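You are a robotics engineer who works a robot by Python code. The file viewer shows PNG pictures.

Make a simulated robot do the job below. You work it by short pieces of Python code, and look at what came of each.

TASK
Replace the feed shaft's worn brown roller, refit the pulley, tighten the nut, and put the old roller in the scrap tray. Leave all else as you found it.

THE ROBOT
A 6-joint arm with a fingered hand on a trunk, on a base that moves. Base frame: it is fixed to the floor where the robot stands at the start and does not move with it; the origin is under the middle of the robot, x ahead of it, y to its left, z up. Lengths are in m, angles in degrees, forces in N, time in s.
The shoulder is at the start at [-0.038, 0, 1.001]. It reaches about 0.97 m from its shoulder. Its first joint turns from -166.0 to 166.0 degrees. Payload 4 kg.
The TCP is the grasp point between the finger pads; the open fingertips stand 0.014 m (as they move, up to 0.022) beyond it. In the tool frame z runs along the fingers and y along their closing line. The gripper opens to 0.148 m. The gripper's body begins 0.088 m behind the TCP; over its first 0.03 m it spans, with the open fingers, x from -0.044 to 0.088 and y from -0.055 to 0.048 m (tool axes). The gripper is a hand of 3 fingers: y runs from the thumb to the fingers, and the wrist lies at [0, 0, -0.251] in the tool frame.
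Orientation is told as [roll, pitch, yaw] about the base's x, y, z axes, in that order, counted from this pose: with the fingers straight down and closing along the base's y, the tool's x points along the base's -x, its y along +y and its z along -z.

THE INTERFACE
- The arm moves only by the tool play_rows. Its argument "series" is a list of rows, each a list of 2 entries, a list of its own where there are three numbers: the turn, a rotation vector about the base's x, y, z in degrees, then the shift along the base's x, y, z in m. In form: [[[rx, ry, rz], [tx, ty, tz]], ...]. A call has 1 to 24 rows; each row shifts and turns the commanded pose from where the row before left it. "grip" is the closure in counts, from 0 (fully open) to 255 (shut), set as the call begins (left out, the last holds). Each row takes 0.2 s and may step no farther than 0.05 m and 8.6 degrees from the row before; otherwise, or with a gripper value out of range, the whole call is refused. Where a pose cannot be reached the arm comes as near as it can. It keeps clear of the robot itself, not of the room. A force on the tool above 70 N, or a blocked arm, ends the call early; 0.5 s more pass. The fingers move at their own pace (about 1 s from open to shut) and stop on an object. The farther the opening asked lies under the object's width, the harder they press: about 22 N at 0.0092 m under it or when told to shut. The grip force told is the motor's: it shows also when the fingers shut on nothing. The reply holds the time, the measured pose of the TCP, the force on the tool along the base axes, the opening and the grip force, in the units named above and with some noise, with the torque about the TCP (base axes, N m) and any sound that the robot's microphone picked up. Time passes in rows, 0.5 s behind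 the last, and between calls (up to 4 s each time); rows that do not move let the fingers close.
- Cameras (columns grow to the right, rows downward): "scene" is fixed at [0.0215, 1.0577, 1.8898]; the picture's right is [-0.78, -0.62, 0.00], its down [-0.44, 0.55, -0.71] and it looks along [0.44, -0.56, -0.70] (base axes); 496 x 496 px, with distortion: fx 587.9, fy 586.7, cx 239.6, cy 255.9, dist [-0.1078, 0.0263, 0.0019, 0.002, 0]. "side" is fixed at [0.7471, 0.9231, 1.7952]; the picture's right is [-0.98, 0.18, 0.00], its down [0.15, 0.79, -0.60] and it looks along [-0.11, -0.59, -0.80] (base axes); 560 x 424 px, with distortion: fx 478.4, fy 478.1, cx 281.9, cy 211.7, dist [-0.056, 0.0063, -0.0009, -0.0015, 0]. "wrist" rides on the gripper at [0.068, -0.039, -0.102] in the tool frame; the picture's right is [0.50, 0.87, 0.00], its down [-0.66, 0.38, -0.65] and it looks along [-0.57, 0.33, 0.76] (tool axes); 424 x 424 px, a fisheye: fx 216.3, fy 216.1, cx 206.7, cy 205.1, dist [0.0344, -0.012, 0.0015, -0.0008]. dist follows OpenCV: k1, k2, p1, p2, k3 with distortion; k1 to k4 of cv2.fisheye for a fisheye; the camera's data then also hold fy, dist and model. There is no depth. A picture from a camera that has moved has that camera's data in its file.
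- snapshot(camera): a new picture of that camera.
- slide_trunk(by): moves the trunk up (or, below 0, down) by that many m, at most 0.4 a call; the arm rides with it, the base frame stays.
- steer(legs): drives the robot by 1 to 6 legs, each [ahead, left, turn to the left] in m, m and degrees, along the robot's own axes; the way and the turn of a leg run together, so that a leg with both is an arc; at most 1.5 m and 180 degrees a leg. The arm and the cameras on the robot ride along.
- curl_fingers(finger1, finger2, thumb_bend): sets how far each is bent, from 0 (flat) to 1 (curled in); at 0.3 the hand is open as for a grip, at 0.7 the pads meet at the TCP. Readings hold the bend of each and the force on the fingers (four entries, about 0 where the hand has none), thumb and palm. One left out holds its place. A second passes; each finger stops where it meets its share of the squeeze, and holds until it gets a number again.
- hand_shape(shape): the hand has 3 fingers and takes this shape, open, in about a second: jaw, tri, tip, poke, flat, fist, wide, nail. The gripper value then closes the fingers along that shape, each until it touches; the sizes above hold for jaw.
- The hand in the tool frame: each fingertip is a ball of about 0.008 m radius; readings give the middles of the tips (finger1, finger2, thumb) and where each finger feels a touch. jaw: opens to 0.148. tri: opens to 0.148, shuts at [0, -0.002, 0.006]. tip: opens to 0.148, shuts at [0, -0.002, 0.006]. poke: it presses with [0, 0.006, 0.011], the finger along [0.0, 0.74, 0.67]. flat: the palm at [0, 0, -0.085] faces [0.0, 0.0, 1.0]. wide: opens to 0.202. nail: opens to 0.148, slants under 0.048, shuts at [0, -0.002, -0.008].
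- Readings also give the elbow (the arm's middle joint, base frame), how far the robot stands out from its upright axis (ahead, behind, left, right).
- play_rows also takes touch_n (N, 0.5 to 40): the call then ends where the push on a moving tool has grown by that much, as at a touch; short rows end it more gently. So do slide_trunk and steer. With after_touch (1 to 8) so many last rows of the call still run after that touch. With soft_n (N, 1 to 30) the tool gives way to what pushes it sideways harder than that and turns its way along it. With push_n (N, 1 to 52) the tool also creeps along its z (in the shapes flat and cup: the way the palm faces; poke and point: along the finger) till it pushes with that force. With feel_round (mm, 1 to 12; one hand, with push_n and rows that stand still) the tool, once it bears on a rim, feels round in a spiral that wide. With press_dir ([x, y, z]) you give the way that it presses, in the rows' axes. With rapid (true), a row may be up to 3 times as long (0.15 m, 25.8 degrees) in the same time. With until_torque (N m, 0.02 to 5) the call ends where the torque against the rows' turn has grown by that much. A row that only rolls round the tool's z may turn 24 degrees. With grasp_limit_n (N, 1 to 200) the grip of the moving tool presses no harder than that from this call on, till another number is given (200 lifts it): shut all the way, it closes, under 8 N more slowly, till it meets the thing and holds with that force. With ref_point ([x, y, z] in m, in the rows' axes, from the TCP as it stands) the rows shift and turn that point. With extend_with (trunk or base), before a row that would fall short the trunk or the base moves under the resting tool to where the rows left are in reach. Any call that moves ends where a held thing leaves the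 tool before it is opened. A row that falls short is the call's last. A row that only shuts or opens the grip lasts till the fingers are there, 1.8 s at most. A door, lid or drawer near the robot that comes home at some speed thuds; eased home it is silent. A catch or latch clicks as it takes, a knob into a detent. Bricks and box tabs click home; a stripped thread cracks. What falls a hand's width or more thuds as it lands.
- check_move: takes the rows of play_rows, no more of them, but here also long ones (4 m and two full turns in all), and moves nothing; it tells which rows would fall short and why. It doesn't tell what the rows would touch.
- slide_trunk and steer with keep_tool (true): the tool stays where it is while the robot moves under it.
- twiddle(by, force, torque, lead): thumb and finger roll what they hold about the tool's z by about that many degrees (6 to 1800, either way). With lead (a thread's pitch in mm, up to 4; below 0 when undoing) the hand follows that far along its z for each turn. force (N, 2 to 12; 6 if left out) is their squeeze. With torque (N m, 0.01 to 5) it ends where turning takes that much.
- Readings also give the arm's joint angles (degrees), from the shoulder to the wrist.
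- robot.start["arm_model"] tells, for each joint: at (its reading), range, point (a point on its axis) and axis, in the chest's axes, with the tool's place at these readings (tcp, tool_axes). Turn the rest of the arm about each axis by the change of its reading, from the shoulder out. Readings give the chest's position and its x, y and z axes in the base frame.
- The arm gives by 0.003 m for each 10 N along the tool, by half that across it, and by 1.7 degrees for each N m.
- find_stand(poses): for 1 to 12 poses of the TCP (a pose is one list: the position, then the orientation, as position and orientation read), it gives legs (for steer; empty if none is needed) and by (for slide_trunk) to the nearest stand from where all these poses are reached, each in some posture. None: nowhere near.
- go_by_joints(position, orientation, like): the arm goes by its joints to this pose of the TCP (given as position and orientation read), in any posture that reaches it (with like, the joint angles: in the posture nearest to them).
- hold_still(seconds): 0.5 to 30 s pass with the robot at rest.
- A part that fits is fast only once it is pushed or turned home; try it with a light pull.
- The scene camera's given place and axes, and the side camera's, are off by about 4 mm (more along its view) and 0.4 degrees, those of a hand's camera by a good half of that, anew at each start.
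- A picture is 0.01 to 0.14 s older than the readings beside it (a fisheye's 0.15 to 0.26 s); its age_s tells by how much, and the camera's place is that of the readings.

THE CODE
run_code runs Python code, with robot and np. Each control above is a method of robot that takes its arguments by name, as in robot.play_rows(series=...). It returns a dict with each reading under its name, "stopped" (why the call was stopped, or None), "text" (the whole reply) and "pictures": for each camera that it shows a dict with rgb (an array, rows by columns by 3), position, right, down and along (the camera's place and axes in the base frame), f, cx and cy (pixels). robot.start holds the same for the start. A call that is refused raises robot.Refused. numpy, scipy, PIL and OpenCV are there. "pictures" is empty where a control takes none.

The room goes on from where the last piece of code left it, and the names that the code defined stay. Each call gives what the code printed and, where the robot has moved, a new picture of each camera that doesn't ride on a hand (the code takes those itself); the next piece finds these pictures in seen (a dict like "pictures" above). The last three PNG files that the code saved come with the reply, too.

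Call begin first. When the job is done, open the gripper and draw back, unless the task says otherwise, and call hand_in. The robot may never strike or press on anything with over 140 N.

Request:
begin()

```text
The code runs in /workdir/runs/start0.
clock: 0.0
position: [0.3123, 0.1473, 1.1914]
orientation: [0.0, 0.0, 0.0]
wrist_force: [0.0, -0.6, 0.0]
torque: [0.02, 0.01, -0.01]
opening: 0.1481
grip_force: 0.0
shape: jaw
bend: [0.3, 0.3, 0.3]
finger forces: [0.0, 0.0, 0.0, 0.0, 0.0, 0.0]
fingertips: [[0.0713, 0.0413, 0.0066], [-0.0703, 0.0405, 0.0055], [0.0004, -0.0824, 0.0069]]
joint angles: [-29.7, -10.0, 0.0, 85.0, -5.6, 95.2, -61.3]
elbow: [0.0126, -0.0138, 1.3743]
trunk travel left (down, up): [-0.15, 0.167]
robot x, y, heading: [0.0013, 0.0005, -0.0]
stands out: [0.396, 0.316, 0.373, 0.26]
chest position: [-0.0675, -0.0002, 1.0077]
chest axes: [[0.9806, 0.0, -0.196], [0.0, 1.0, 0.0], [0.196, 0.0, 0.9806]]
at 0 s; pictures: scene, side
```

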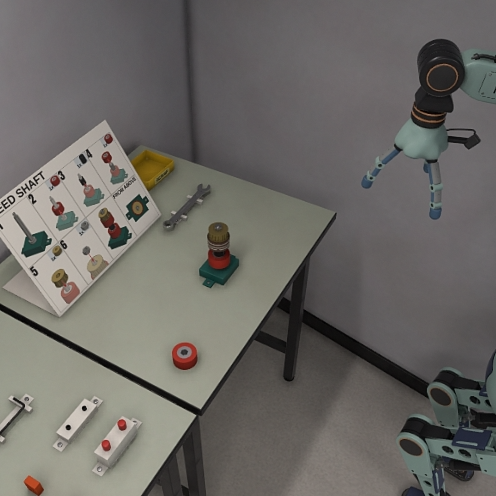

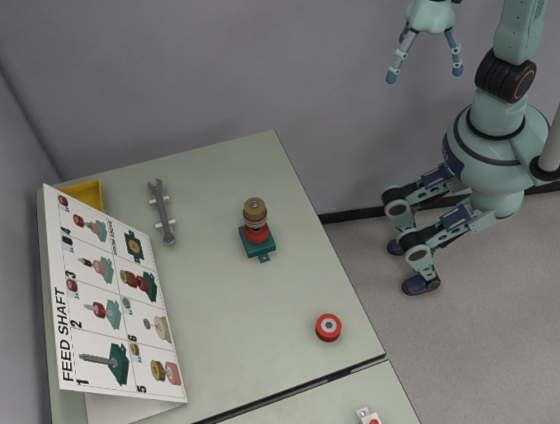

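```python
from PIL import Image
import cv2, json
print({k:(v if k!='pictures' else list(v.keys())) for k,v in robot.start.items() if k!='text'})
P=robot.start['pictures']
for k,v in P.items():
    print(k,{a:b for a,b in v.items() if a!='rgb'})
def crop(p,box,s,name):
    im=Image.fromarray(p['rgb']).crop(box); im=im.resize((int(im.width*s),int(im.height*s)),Image.LANCZOS); im.save(name)
crop(P['scene'],(0,100,260,330),4,'a.png')
crop(P['side'],(30,160,360,424),3.2,'b.png')
w=robot.snapshot(camera='wrist')
print(w.keys())
pw=w['pictures']['wrist']; print({a:b for a,b in pw.items() if a!='rgb'})
crop(pw,(0,0,424,424),2,'c.png')
```

```text
{'stopped': None, 'clock': 0.0, 'position': [0.3123, 0.1473, 1.1914], 'orientation': [0.0, 0.0, 0.0], 'wrist_force': [0.0, -0.6, 0.0], 'torque': [0.02, 0.01, -0.01], 'opening': 0.1481, 'grip_force': 0.0, 'shape': 'jaw', 'bend': [0.3, 0.3, 0.3], 'finger forces': [0.0, 0.0, 0.0, 0.0, 0.0, 0.0], 'fingertips': [[0.0713, 0.0413, 0.0066], [-0.0703, 0.0405, 0.0055], [0.0004, -0.0824, 0.0069]], 'joint angles': [-29.7, -10.0, 0.0, 85.0, -5.6, 95.2, -61.3], 'elbow': [0.0126, -0.0138, 1.3743], 'trunk travel left (down, up)': [-0.15, 0.167], 'robot x, y, heading': [0.0013, 0.0005, -0.0], 'stands out': [0.396, 0.316, 0.373, 0.26], 'chest position': [-0.0675, -0.0002, 1.0077], 'chest axes': [[0.9806, 0.0, -0.196], [0.0, 1.0, 0.0], [0.196, 0.0, 0.9806]], 'pictures': ['scene', 'wrist', 'side'], 'arm_model': {'at': [-29.67, -10.03, 0.0, 84.95, -5.59, 95.19, -61.3], 'range': [[-164.0, 164.0], [-84.0, 118.0], [0.0, 0.0], [2.0, 147.0], [-164.0, 164.0], [-115.0, 115.0], [-172.0, 172.0]], 'point': [[0.03, 0.0, -0.1675], [0.03, 0.0, 0.0], [0.013, -0.0097, 0.1106], [0.0059, -0.0137, 0.3753], [0.0901, 0.0342, 0.4408], [0.2873, 0.1466, 0.5019], [0.301, 0.1466,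 0.4333]], 'axis': [[0.0, 0.0, -1.0], [-0.495, 0.8689, 0.0], [0.0, 0.0, 0.0], [-0.495, 0.8689, 0.0], [0.839, 0.478, 0.2601], [-0.4707, 0.8773, -0.094], [0.1961, 0.0001, -0.9806]], 'slides': [False, False, False, False, False, False, False], 'tcp': [0.3364, 0.1466, 0.2561], 'tool_axes': [[-0.9806, 0.0002, -0.1961], [0.0002, 1.0, 0.0002], [0.1961, 0.0001, -0.9806]]}}
scene {'position': array([0.0215, 1.0577, 1.8898]), 'right': array([-0.7832, -0.6218,  0.    ]), 'down': array([-0.437 ,  0.5504, -0.7114]), 'along': array([ 0.4423, -0.5572, -0.7028]), 'f': 587.9, 'cx': 239.6, 'cy': 255.9, 'fy': 586.7, 'dist': array([-0.1078,  0.0263,  0.0019,  0.002 ,  0.    ]), 'model': 'radial', 'age_s': 0.099}
wrist {'position': array([0.2448, 0.1064, 1.295 ]), 'right': array([-0.4996,  0.8662,  0.    ]), 'down': array([0.6547, 0.3776, 0.6549]), 'along': array([ 0.5673,  0.3272, -0.7558]), 'f': 216.3, 'cx': 206.7, 'cy': 205.1, 'fy': 216.1, 'dist': array([ 0.0344, -0.012 ,  0.0015, -0.0008]), 'model': 'fisheye', 'age_s': 0.172}
side {'position': array([0.7471, 0.9231, 1.7952]), 'right': array([-0.9827,  0.185 ,  0.    ]), 'down': array([ 0.1481,  0.7866, -0.5995]), 'along': array([-0.1109, -0.5891, -0.8004]), 'f': 478.4, 'cx': 281.9, 'cy': 211.7, 'fy': 478.1, 'dist': array([-0.056 ,  0.0063, -0.0009, -0.0015,  0.    ]), 'model': 'radial', 'age_s': 0.115}
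dict_keys(['stopped', 'text', 'taken', 'pictures'])
{'position': array([0.2448, 0.1064, 1.295 ]), 'right': array([-0.4996,  0.8662,  0.    ]), 'down': array([0.6547, 0.3776, 0.6549]), 'along': array([ 0.5673,  0.3272, -0.7558]), 'f': 216.3, 'cx': 206.7, 'cy': 205.1, 'fy': 216.1, 'dist': array([ 0.0344, -0.012 ,  0.0015, -0.0008]), 'model': 'fisheye', 'age_s': 0.172}
at 0 s; pictures: a.png, b.png, c.png
```

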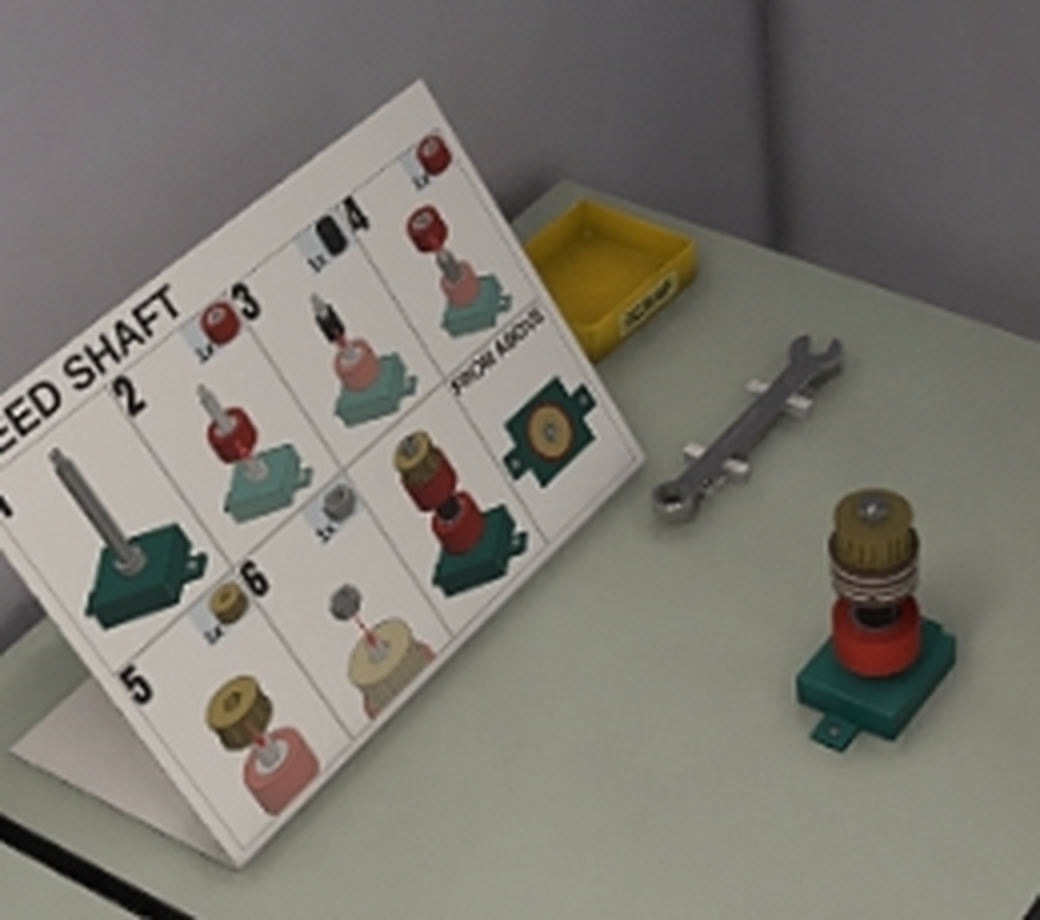

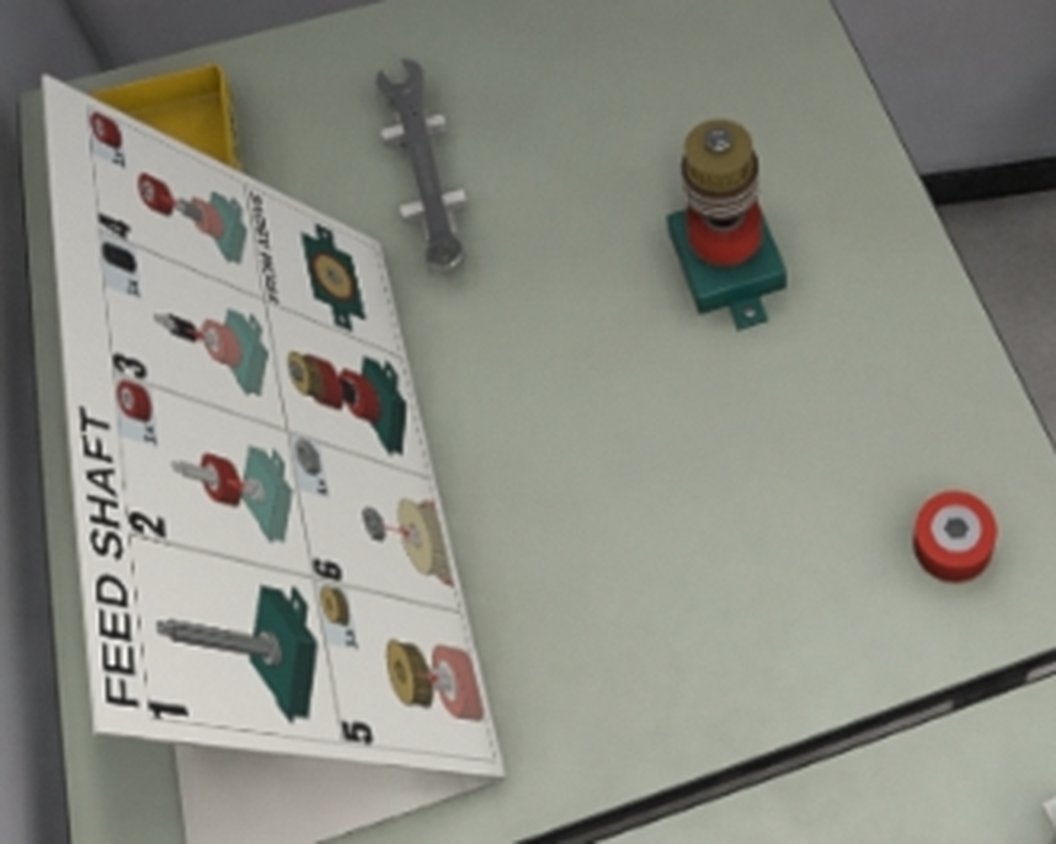

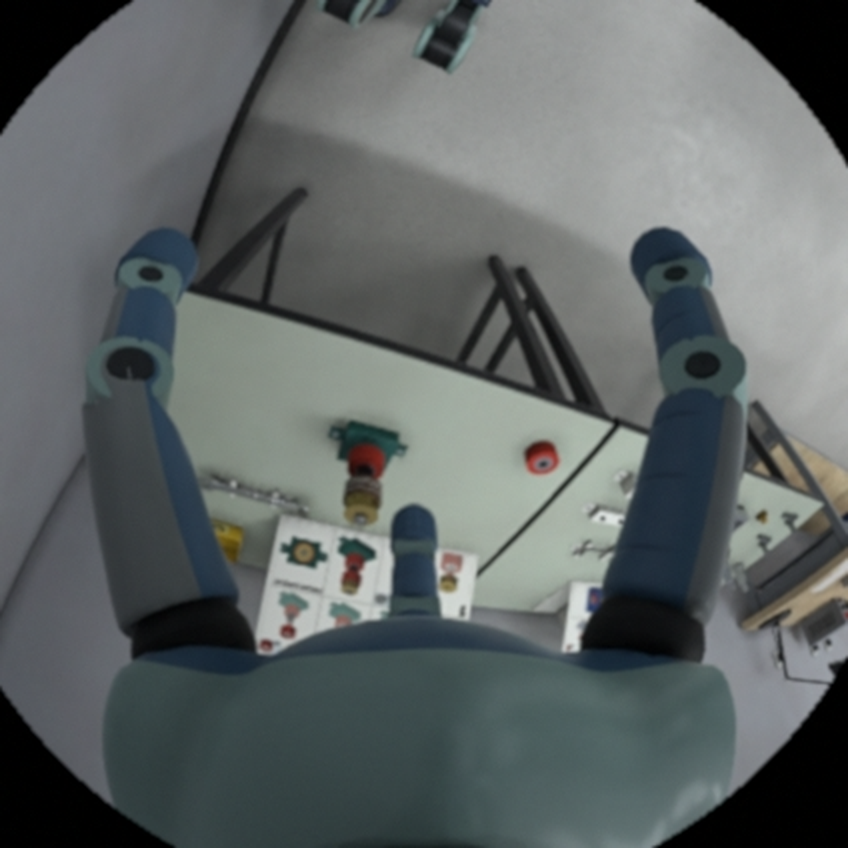

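```python
from scipy.spatial.transform import Rotation as Rot
def K(p): return np.array([[p['f'],0,p['cx']],[0,p['fy'],p['cy']],[0,0,1.]])
def Rc(p):
    M=np.array([p['right'],p['down'],p['along']],float)
    u,s,vt=np.linalg.svd(M); return u@vt
def ray(p,uv):
    pt=np.array([[uv]],float)
    if p['model']=='fisheye': n=cv2.fisheye.undistortPoints(pt,K(p),np.array(p['dist'],float))[0,0]
    else: n=cv2.undistortPoints(pt,K(p),np.array(p['dist'],float))[0,0]
    d=Rc(p).T@np.array([n[0],n[1],1.]); return np.array(p['position'],float),d/np.linalg.norm(d)
def proj(p,X):
    X=np.atleast_2d(np.array(X,float)); c=(X-p['position'])@Rc(p).T
    if p['model']=='fisheye':
        r=np.hypot(c[:,0],c[:,1]); th=np.arctan2(r,c[:,2]); k=p['dist']
        td=th*(1+k[0]*th**2+k[1]*th**4+k[2]*th**6+k[3]*th**8)
        uv=np.stack([p['f']*td*c[:,0]/np.maximum(r,1e-12)+p['cx'],p['fy']*td*c[:,1]/np.maximum(r,1e-12)+p['cy']],1)
    else:
        uv=cv2.projectPoints(c.reshape(-1,1,3),np.zeros(3),np.zeros(3),K(p),np.array(p['dist'],float))[0][:,0]
    return uv if len(uv)>1 else uv[0]
def tri(obs):
    A=np.zeros((3,3));b=np.zeros(3)
    for p,uv in obs:
        o,d=ray(p,uv); M=np.eye(3)-np.outer(d,d); A+=M; b+=M@o
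    X=np.linalg.solve(A,b)
    return X,[np.round(proj(p,X)-uv,1).tolist() for p,uv in obs]
def onz(p,uv,z):
    o,d=ray(p,uv); return o+d*(z-o[2])/d[2]
np.set_printoptions(precision=4,suppress=True)
S0,D0,W0=P['scene'],P['side'],pw
def sc(u,v): return (u/4-0.5+0,v/4-0.5+100)
def sd(u,v): return (u/3.2-0.5+30,v/3.2-0.5+160)
print('nut',tri([(S0,sc(872,508)),(D0,sd(717,139)),(W0,(361/2-.5,519/2-.5))]))
print('nut2',tri([(S0,sc(872,508)),(D0,sd(717,139))]))
print('tab',tri([(S0,sc(833,732)),(D0,sd(749,313))]))
print('roller',tri([(S0,(184.5,351.5)),(D0,sd(956,527))]))
print('ring',tri([(S0,sc(675,497)),(D0,sd(444,250))]))
print('jaw',tri([(S0,sc(818,347)),(D0,sd(397,72))]))
print('table corner',tri([(S0,(336,212)),(D0,(274,130))]))
print('table corner2',tri([(S0,(200,409)),(D0,(386,353))]))
print('tray corner',tri([(S0,sc(693,240)),(D0,sd(219,67))]))
print('chart top corner',tri([(S0,sc(421,79)),(D0,sd(44,75))]))
print('chart bottom corner',tri([(S0,sc(645,460)),(D0,sd(380,243))]))
print('chart bottom corner2',tri([(S0,sc(240,867)),(D0,sd(503,775))]))
```

```text
nut (array([0.6934, 0.2833, 0.97  ]), [[3.0, 1.5], [-1.8, 1.2], [-0.1, 1.9]])
nut2 (array([0.6905, 0.2957, 0.9866]), [[0.4, -0.6], [0.1, 0.7]])
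tab (array([0.6819, 0.3483, 0.8463]), [[0.4, -0.5], [0.0, 0.6]])
roller (array([0.5779, 0.5446, 0.865 ]), [[0.5, -0.6], [0.1, 0.8]])
ring (array([0.8945, 0.2611, 0.8589]), [[0.3, -0.4], [0.0, 0.6]])
jaw (array([0.9235, 0.0832, 0.8617]), [[0.2, -0.4], [0.1, 0.4]])
table corner (array([ 0.5822, -0.0758,  0.8378]), [[-0.2, 0.4], [-0.0, -0.4]])
table corner2 (array([0.4714, 0.6183, 0.8388]), [[0.6, -0.6], [0.1, 0.9]])
tray corner (array([1.0582, 0.0688, 0.8847]), [[-0.2, 0.4], [-0.1, -0.6]])
chart top corner (array([1.0859, 0.2648, 1.1074]), [[-0.1, 0.2], [-0.0, -0.3]])
chart bottom corner (array([0.9423, 0.2413, 0.8523]), [[0.2, -0.4], [0.0, 0.5]])
chart bottom corner2 (array([0.8803, 0.6434, 0.8477]), [[0.8, -0.7], [-0.0, 1.2]])
at 0 s; pictures: none, as the robot has not moved
```

```python
print('wall',onz(D0,(325,224),0),onz(D0,(380,216),0),onz(D0,(545,190),0))
print('knee L',tri([(S0,(412,442)),(D0,(419,256))]))
print('knee R',tri([(S0,(441,394)),(D0,(398,210))]))
print('table leg',onz(S0,(289,378),0))
print('table far', onz(S0,(141,145),0.84), onz(D0,(37,189),0.84))
for poses in ([[0.69,0.295,1.05,0,0,9]],[[0.69,0.295,1.05,0,0,9],[0.91,0.17,0.86,0,0,99],[0.578,0.545,0.86,0,0,9]],[[0.69,0.295,1.05,0,0,9],[0.91,0.17,0.86,0,0,99],[0.578,0.545,0.86,0,0,9],[1.1,0.12,0.9,0,0,0]],[[1.1,0.12,0.9,0,0,0]],[[1.1,0.12,0.9,0,-30,0]]):
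    try: print(robot.find_stand(poses=poses))
    except Exception as e: print(e)
crop(S0,(330,330,496,496),5,'a.png'); crop(D0,(340,0,560,320),3,'b.png')
```

```text
wall [ 0.3165 -0.2919  0.    ] [ 0.0526 -0.2886  0.    ] [-0.8068 -0.2882  0.    ]
knee L (array([0.1298, 0.1687, 0.411 ]), [[-1.4, 1.8], [-0.1, -1.8]])
knee R (array([ 0.1334, -0.0346,  0.401 ]), [[-0.4, 0.6], [-0.0, -0.6]])
table leg [ 0.6541 -0.0401  0.    ]
table far [1.24   0.0268 0.84  ] [1.2315 0.0286 0.84  ]
{'stopped': None, 'text': 'legs: [[0.225, 0.075, 0.0]]\nby: 0.1', 'legs': [[0.225, 0.075, 0.0]], 'by': 0.1, 'pictures': {}}
{'stopped': None, 'text': 'legs: [[0.375, 0.15, 0.0]]\nby: 0.0', 'legs': [[0.375, 0.15, 0.0]], 'by': 0.0, 'pictures': {}}
{'stopped': None, 'text': 'legs: None\nby: None', 'legs': None, 'by': None, 'pictures': {}}
{'stopped': None, 'text': 'legs: None\nby: None', 'legs': None, 'by': None, 'pictures': {}}
{'stopped': None, 'text': 'legs: [[0.45, 0.225, 0.0]]\nby: 0.0', 'legs': [[0.45, 0.225, 0.0]], 'by': 0.0, 'pictures': {}}
at 0 s; pictures: scene, side, a.png, b.png
```

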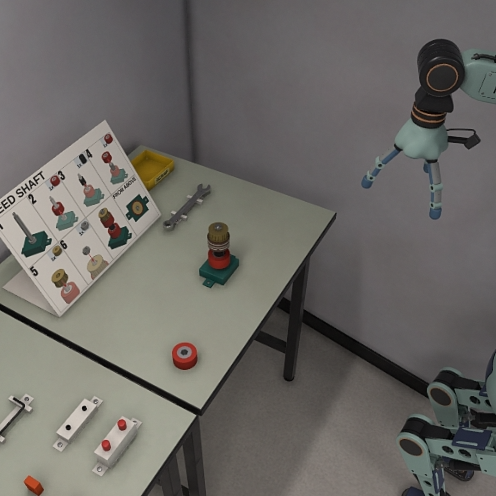

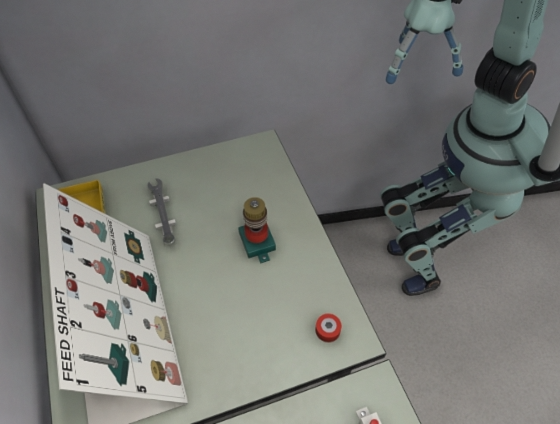

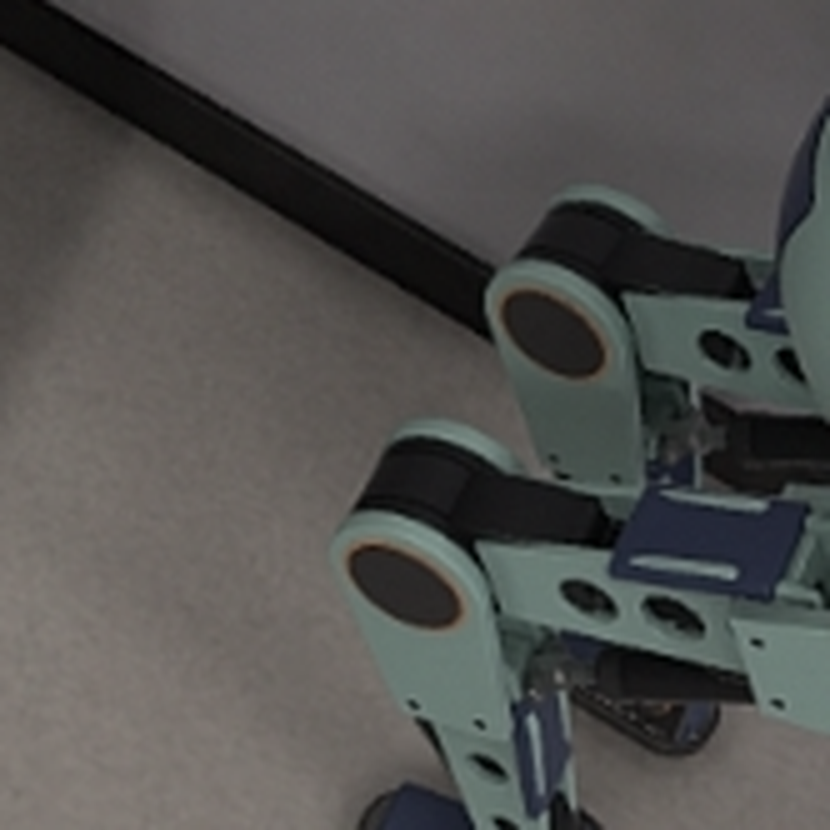

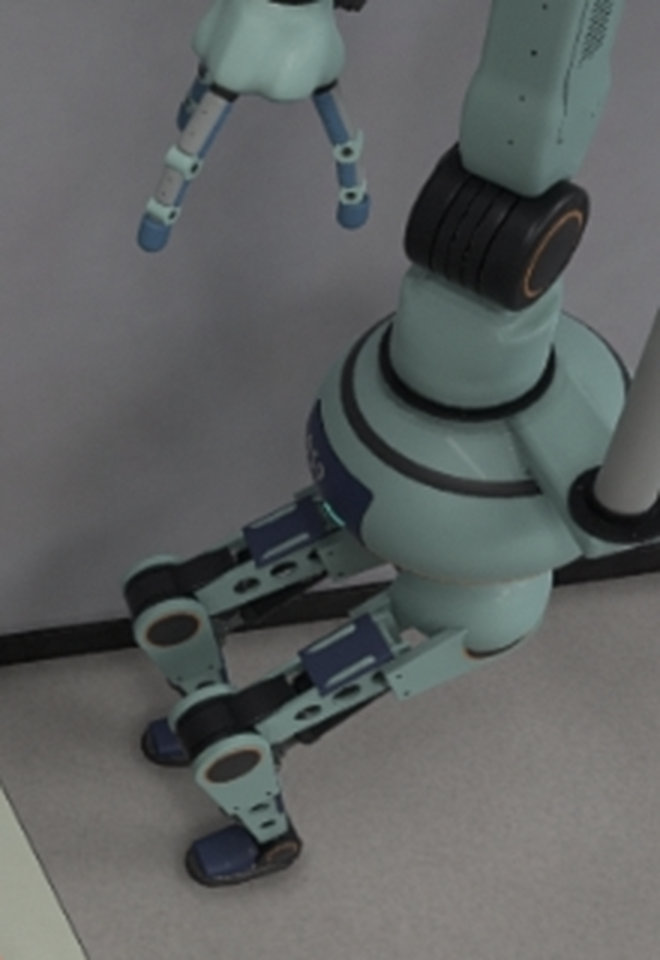

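```python
def show(r,keys=('stopped','clock','position','orientation','wrist_force','torque','opening','grip_force','finger forces','joint angles')):
    global last
    last=r
    print({k:r.get(k) for k in keys})
    for l in r['text'].split('\n'):
        if ':' not in l or l.split(':')[0] not in r or 'sound' in l.lower(): print('  >>',l)
r=robot.steer(legs=[[0.27,0.19,0]]); print(r['text']); last=r
def snap(name='w.png',box=(0,0,424,424),s=2.2,cam='wrist'):
    p=robot.snapshot(camera=cam)['pictures'][cam]
    if name: crop(p,box,s,name)
    return p
W1=snap()
```

```text
clock: 2.6
position: [0.5881, 0.3356, 1.1919]
orientation: [0.0, 0.0, -0.1]
wrist_force: [-0.6, 0.5, 0.4]
torque: [0.0, -0.02, -0.01]
opening: 0.1481
grip_force: 0.0
shape: jaw
bend: [0.3, 0.3, 0.3]
finger forces: [0.0, 0.1, 0.0, 0.0, 0.0, 0.1]
fingertips: [[0.0713, 0.0413, 0.0066], [-0.0703, 0.0405, 0.0055], [0.0004, -0.0824, 0.0069]]
joint angles: [-29.7, -10.0, 0.0, 85.0, -5.6, 95.2, -61.3]
elbow: [0.2855, 0.1761, 1.3737]
trunk travel left (down, up): [-0.15, 0.167]
robot x, y, heading: [0.2727, 0.1871, -0.2]
stands out: [0.396, 0.316, 0.373, 0.26]
chest position: [0.2072, 0.1889, 1.0066]
chest axes: [[0.9806, -0.0009, -0.1963], [0.0009, 1.0, -0.0001], [0.1963, -0.0001, 0.9806]]
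at 3 s; pictures: scene, side, w.png
```

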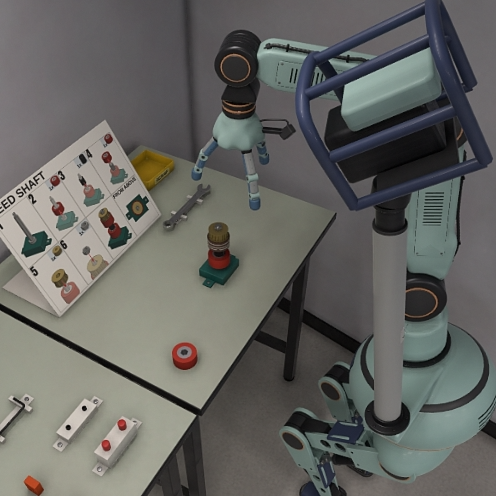

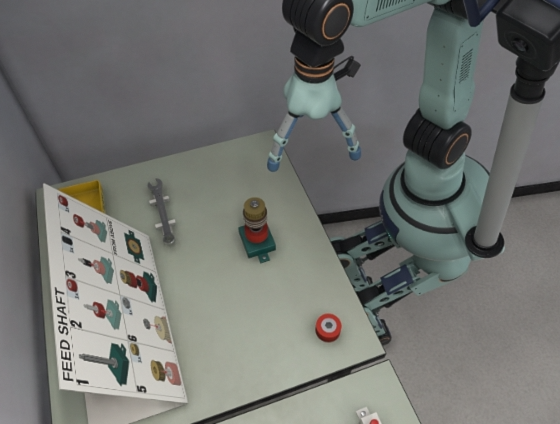

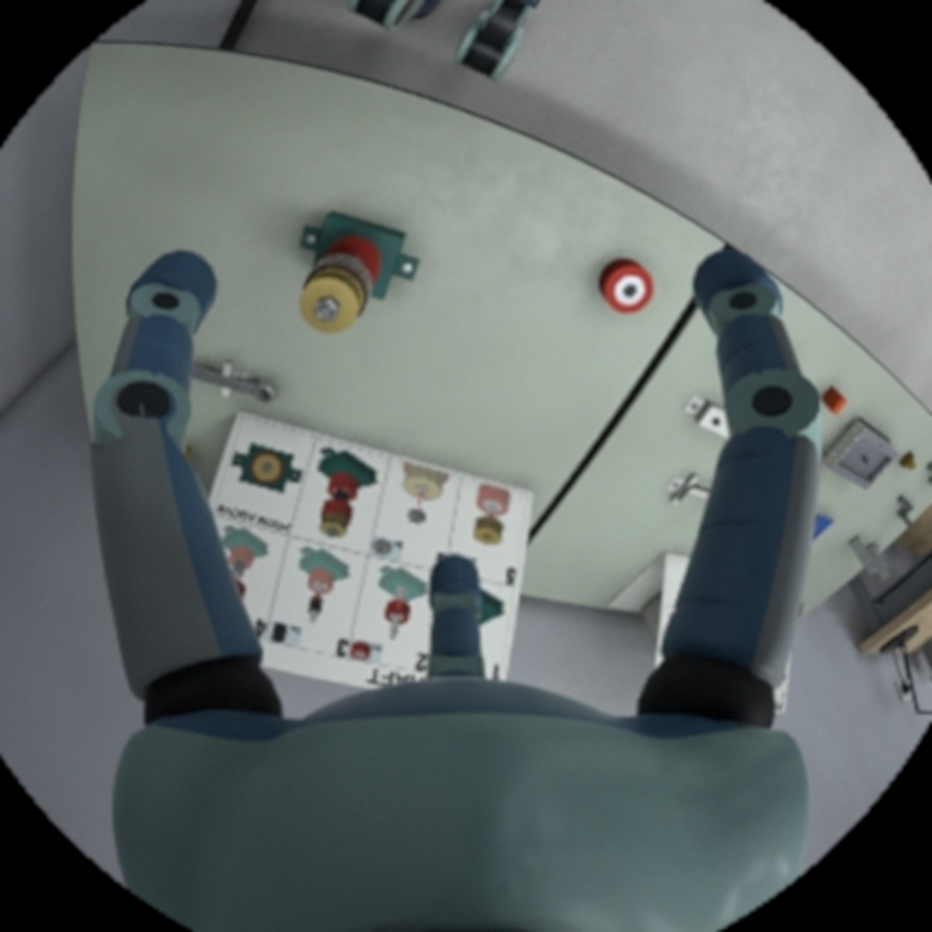

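```python
R0=np.diag([-1.,1,-1])
def Rt(o): return Rot.from_euler('xyz',o,degrees=True).as_matrix()@R0
def rows_to(pos=None,ori=None,step=0.03,astep=6,frm=None):
    p0=np.array(last['position']) if frm is None else np.array(frm[0]); o0=last['orientation'] if frm is None else frm[1]
    dp=np.zeros(3) if pos is None else np.array(pos,float)-p0
    rv=np.zeros(3) if ori is None else Rot.from_matrix(Rt(ori)@Rt(o0).T).as_rotvec(degrees=True)
    n=max(1,int(np.ceil(max(np.linalg.norm(dp)/step,np.linalg.norm(rv)/astep))))
    return [[(rv/n).tolist(),(dp/n).tolist()]]*n
Z=[[0,0,0],[0,0,0]]
def play(rows,quiet=False,**kw):
    global last
    for i in range(0,len(rows),24):
        r=robot.play_rows(series=rows[i:i+24],**kw); last=r
        if r['stopped']: break
    if not quiet or r['stopped']: show(r)
    return r
def go(pos=None,ori=None,step=0.03,astep=6,quiet=False,**kw):
    return play(rows_to(pos,ori,step,astep),quiet=quiet,**kw)
def rel(d,step=0.01,quiet=False,**kw):
    d=np.array(d,float); n=max(1,int(np.ceil(np.linalg.norm(d)/step-1e-9)))
    return play([[[0,0,0],(d/n).tolist()]]*n,quiet=quiet,**kw)
r=robot.steer(legs=[[0.09,0.0,0]]); print(r['text']); last=r
r=go([0.70,0.30,1.06],[0,0,0]); print(r['text'])
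W2=snap()
crop(W2,(130,70,290,230),5,'a.png')
```

```text
clock: 4.0
position: [0.6779, 0.336, 1.192]
orientation: [0.0, 0.0, -0.1]
wrist_force: [0.6, -0.6, 0.4]
torque: [-0.02, 0.01, -0.02]
opening: 0.1481
grip_force: 0.1
shape: jaw
bend: [0.3, 0.3, 0.3]
finger forces: [0.1, 0.0, 0.0, 0.0, 0.1, 0.0]
fingertips: [[0.0713, 0.0413, 0.0066], [-0.0703, 0.0405, 0.0055], [0.0004, -0.0824, 0.0069]]
joint angles: [-29.7, -10.0, 0.0, 85.0, -5.6, 95.2, -61.3]
elbow: [0.3736, 0.1775, 1.3728]
trunk travel left (down, up): [-0.15, 0.167]
robot x, y, heading: [0.3632, 0.1907, 0.2]
stands out: [0.396, 0.315, 0.373, 0.26]
chest position: [0.2973, 0.1895, 1.0056]
chest axes: [[0.9805, -0.0009, -0.1966], [0.001, 1.0, 0.0], [0.1966, -0.0002, 0.9805]]
{'stopped': None, 'clock': 5.5, 'position': [0.6978, 0.3003, 1.0613], 'orientation': [0.1, 0.1, 0.0], 'wrist_force': [0.2, -0.2, -0.4], 'torque': [0.01, 0.01, -0.03], 'opening': 0.1481, 'grip_force': 0.0, 'finger forces': [0.0, 0.0, 0.0, 0.0, 0.1, 0.0], 'joint angles': [-20.0, -9.4, 0.0, 105.4, -3.9, 73.4, -69.2]}
clock: 5.5
position: [0.6978, 0.3003, 1.0613]
orientation: [0.1, 0.1, 0.0]
wrist_force: [0.2, -0.2, -0.4]
torque: [0.01, 0.01, -0.03]
opening: 0.1481
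grip_force: 0.0
shape: jaw
bend: [0.3, 0.3, 0.3]
finger forces: [0.0, 0.0, 0.0, 0.0, 0.1, 0.0]
fingertips: [[0.0713, 0.0413, 0.0066], [-0.0703, 0.0405, 0.0055], [0.0004, -0.0824, 0.0069]]
joint angles: [-20.0, -9.4, 0.0, 105.4, -3.9, 73.4, -69.2]
elbow: [0.3753, 0.1792, 1.3734]
joints allow a turn about the tool's z of: [240.0, -100.0]
trunk travel left (down, up): [-0.15, 0.167]
robot x, y, heading: [0.3637, 0.1907, 0.2]
stands out: [0.417, 0.316, 0.373, 0.26]
chest position: [0.2971, 0.1895, 1.0055]
chest axes: [[0.9806, -0.0009, -0.1959], [0.0009, 1.0, 0.0], [0.1959, -0.0002, 0.9806]]
at 5 s; pictures: scene, side, w.png, a.png
```

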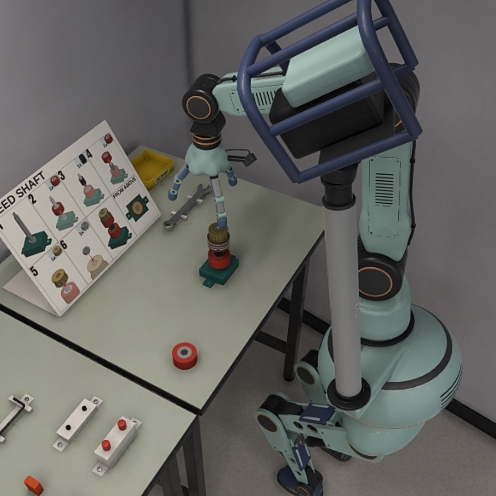

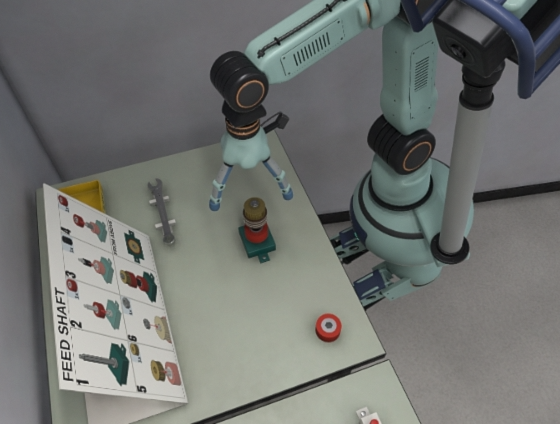

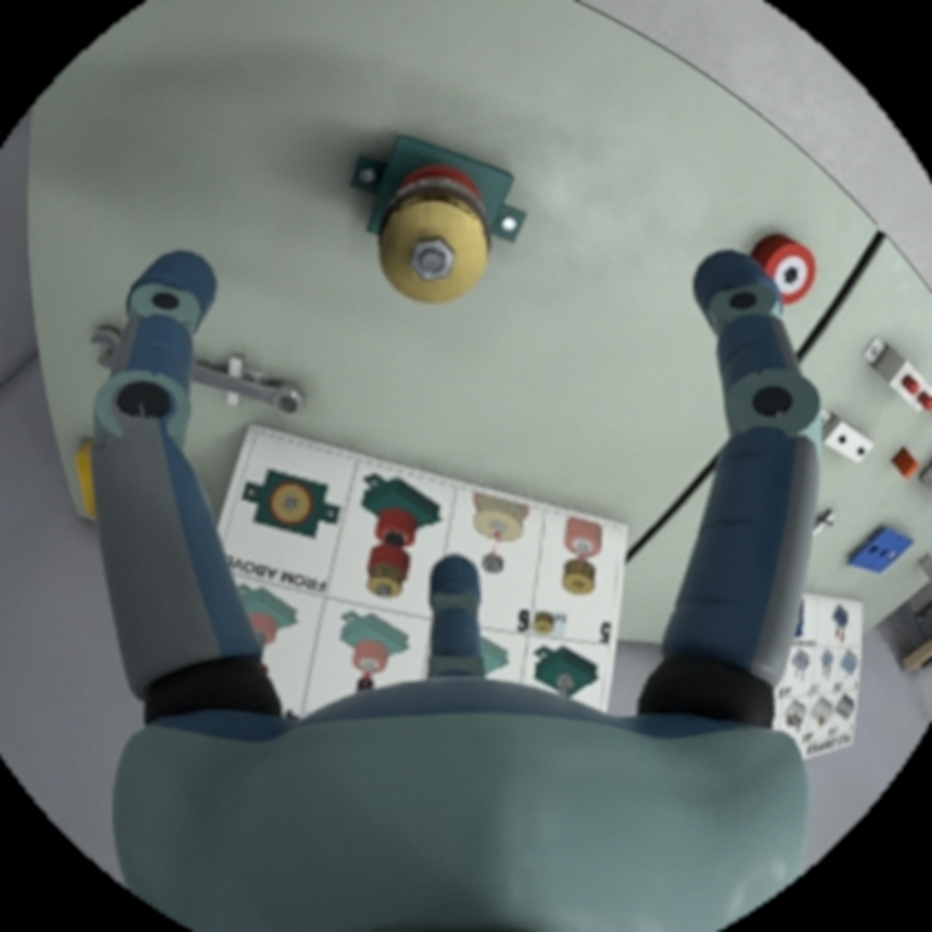

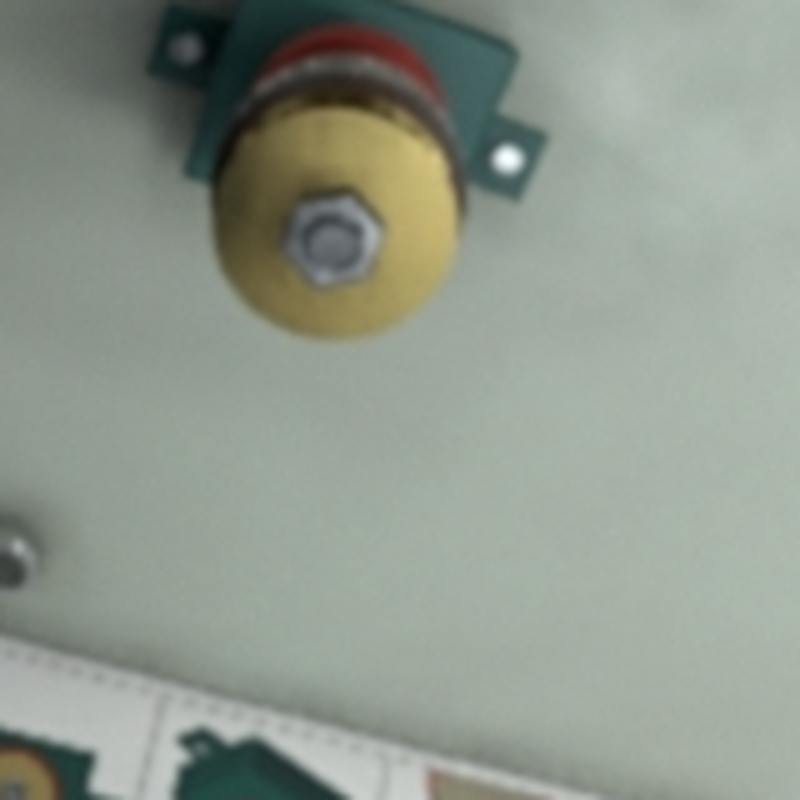

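```python
def still(n=3):
    return play([Z]*n,quiet=True)
def view(n=3):
    ps=[robot.snapshot(camera='wrist')['pictures']['wrist'] for i in range(n)]
    p=dict(ps[0]); p['rgb']=np.clip(np.mean([q['rgb'].astype(float) for q in ps],0)+.5,0,255).astype(np.uint8)
    for k in ('position','right','down','along'): p[k]=np.mean([q[k] for q in ps],0)
    p['tcp']=np.array(last['position']); p['ori']=np.array(last['orientation']); p['all']=np.array([q['position'] for q in ps])
    return p
V=[]
go([0.6905,0.2957,1.01],[0,0,0],quiet=True)
for yaw in (0,60,0,-60,-120,-180):
    go([0.6905,0.2957,1.01],[0,0,yaw],quiet=True); still(2)
    V.append(view()); print(last['position'],last['orientation'],V[-1]['all'].tolist(),last['joint angles'])
def tile(ims,name,cols=3):
    w,h=ims[0].size; rows=(len(ims)+cols-1)//cols
    T=Image.new('RGB',(w*cols,h*rows))
    for i,im in enumerate(ims): T.paste(im,((i%cols)*w,(i//cols)*h))
    T.save(name)
def cr(p,c,h,s):
    x0=int(round(c[0]))-h;y0=int(round(c[1]))-h
    return Image.fromarray(p['rgb']).crop((x0,y0,x0+2*h,y0+2*h)).resize((2*h*s,2*h*s),Image.BICUBIC)
tile([cr(p,(207,170),60,4) for p in V],'a.png')
```

```text
[0.6902, 0.2955, 1.0101] [0.0, 0.0, -0.1] [[0.6234, 0.2551, 1.1126], [0.6234, 0.2551, 1.1126], [0.6234, 0.2551, 1.1126]] [-19.1, -8.8, 0.0, 113.3, -4.1, 64.8, -69.5]
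[0.6911, 0.295, 1.0088] [-0.1, -0.4, 59.9] [[0.6915, 0.2156, 1.1113], [0.6915, 0.2156, 1.1113], [0.6915, 0.2156, 1.1113]] [-19.0, -8.8, 0.0, 113.4, -3.8, 64.4, -129.8]
[0.691, 0.2954, 1.01] [-0.1, 0.3, 0.4] [[0.6228, 0.2555, 1.1139], [0.6228, 0.2555, 1.1139], [0.6228, 0.2555, 1.1139]] [-19.3, -8.6, 0.0, 113.0, -4.2, 65.3, -69.7]
[0.6909, 0.2973, 1.0107] [0.3, 0.0, -60.1] [[0.6222, 0.3352, 1.1138], [0.6222, 0.3352, 1.1138], [0.6222, 0.3352, 1.1138]] [-19.2, -8.8, 0.0, 113.3, -4.0, 64.7, -9.3]
[0.6898, 0.2944, 1.0083] [-0.3, 0.1, -120.0] [[0.6908, 0.3715, 1.1118], [0.6908, 0.3715, 1.1118], [0.6908, 0.3715, 1.1118]] [-18.8, -8.8, 0.0, 113.3, -3.7, 64.8, 50.0]
[0.6923, 0.2961, 1.0102] [0.2, -0.3, 180.0] [[0.7613, 0.3355, 1.1127], [0.7613, 0.3355, 1.1127], [0.7613, 0.3355, 1.1127]] [-19.1, -8.4, 0.0, 112.7, -4.2, 65.5, 110.5]
at 22 s; pictures: scene, side, a.png
```

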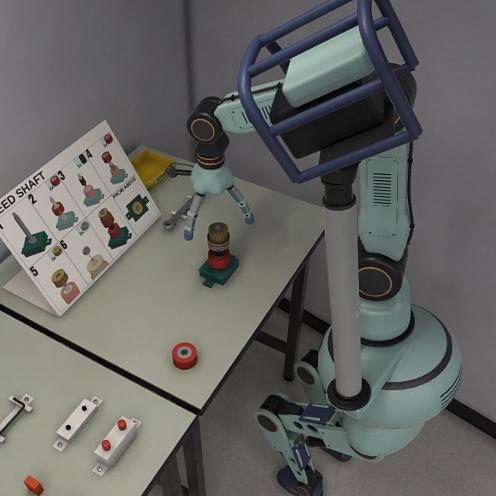

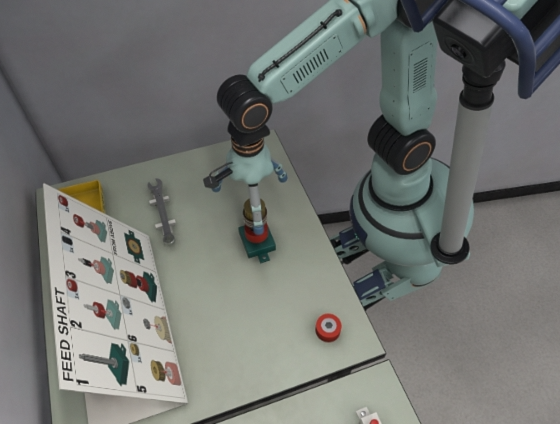

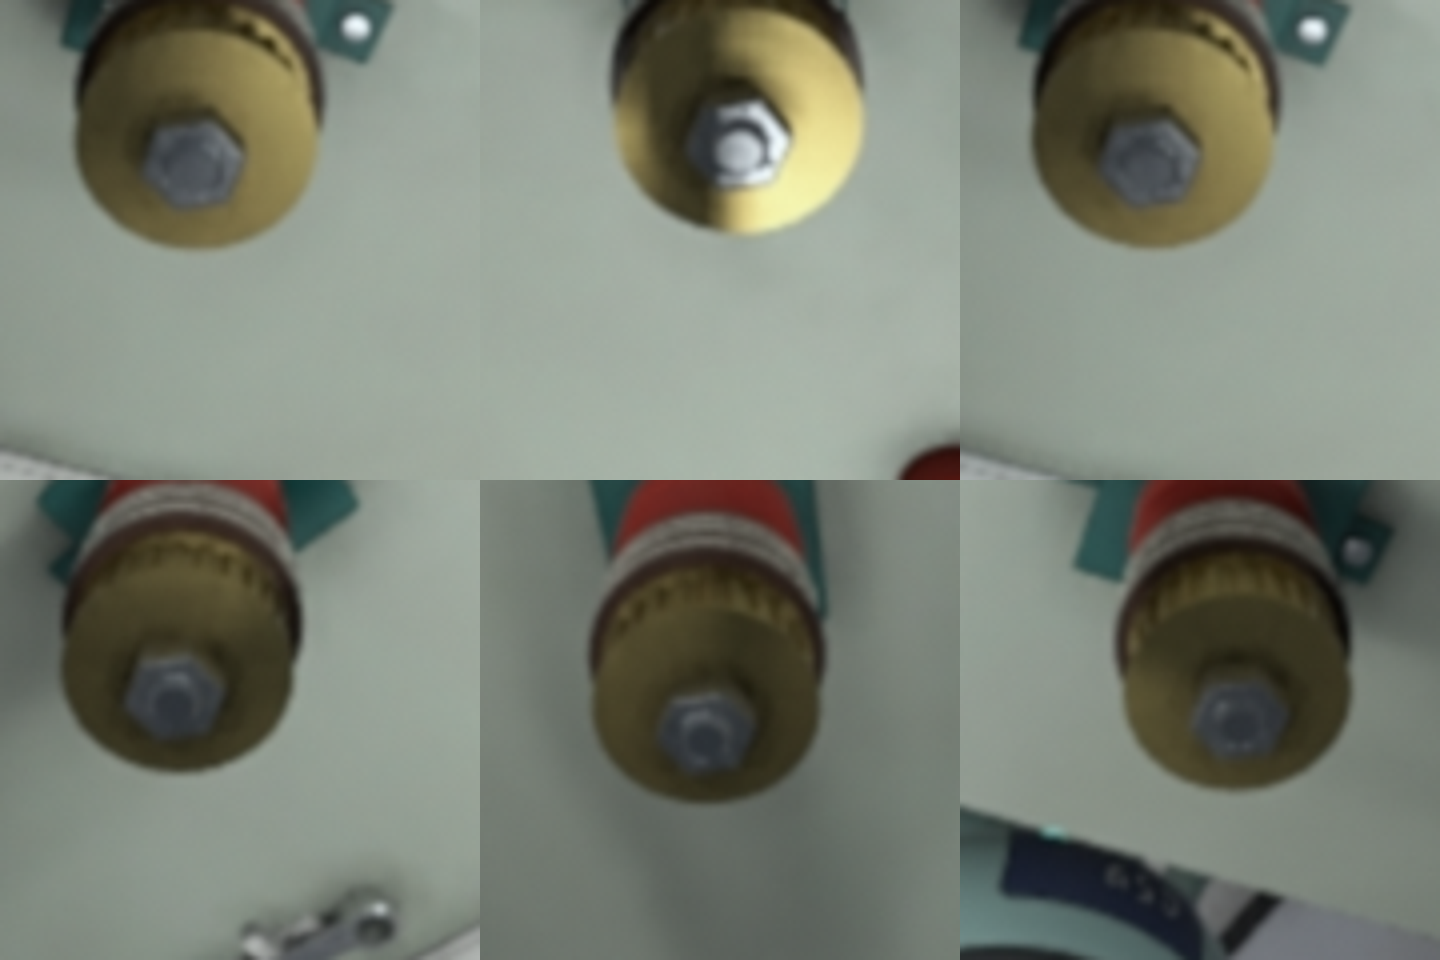

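```python
for p in V:
    R=Rt(p['ori']); print(R.T@(p['position']-p['tcp']), R.T@p['along'])
for pos,yaw in (([0.69,0.29,1.06],-180),([0.74,0.33,1.03],-180),([0.74,0.25,1.03],-60),([0.69,0.29,1.03],-60),([0.64,0.33,1.02],-60),([0.64,0.26,1.02],0),([0.755,0.325,1.02],0),([0.69,0.29,1.10],0)):
    go(pos,[0,0,yaw],quiet=True); still(2)
    V.append(view()); print(last['position'],last['orientation'],last['stopped'])
N=np.array([0.689,0.290,0.98])
tile([cr(p,proj(p,N),45,4) for p in V[6:]],'a.png',4)
crop(V[10],(0,0,424,424),2,'b.png')
```

```text
[ 0.0667 -0.0405 -0.1025] [-0.5671  0.3277  0.7555]
[ 0.0678 -0.0403 -0.1029] [-0.5646  0.328   0.7573]
[ 0.069  -0.0396 -0.1035] [-0.5674  0.326   0.7561]
[ 0.0671 -0.0401 -0.1033] [-0.5657  0.3236  0.7585]
[ 0.0675 -0.0382 -0.1032] [-0.5665  0.3283  0.7558]
[ 0.0685 -0.039  -0.103 ] [-0.5661  0.3286  0.7561]
[0.6894, 0.2891, 1.0601] [-0.1, 0.1, 180.0] None
[0.7401, 0.3293, 1.0303] [-0.1, 0.1, 180.0] None
[0.7399, 0.249, 1.0305] [0.1, 0.0, -59.8] None
[0.6911, 0.2911, 1.0304] [0.1, 0.0, -60.0] None
[0.6394, 0.3289, 1.0189] [0.0, -0.1, -60.0] None
[0.6413, 0.2603, 1.0204] [-0.3, 0.0, -0.1] None
[0.7539, 0.3262, 1.0197] [-0.1, 0.0, -0.2] None
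[0.689, 0.2903, 1.1011] [0.0, -0.1, -0.2] None
at 40 s; pictures: scene, side, a.png, b.png
```

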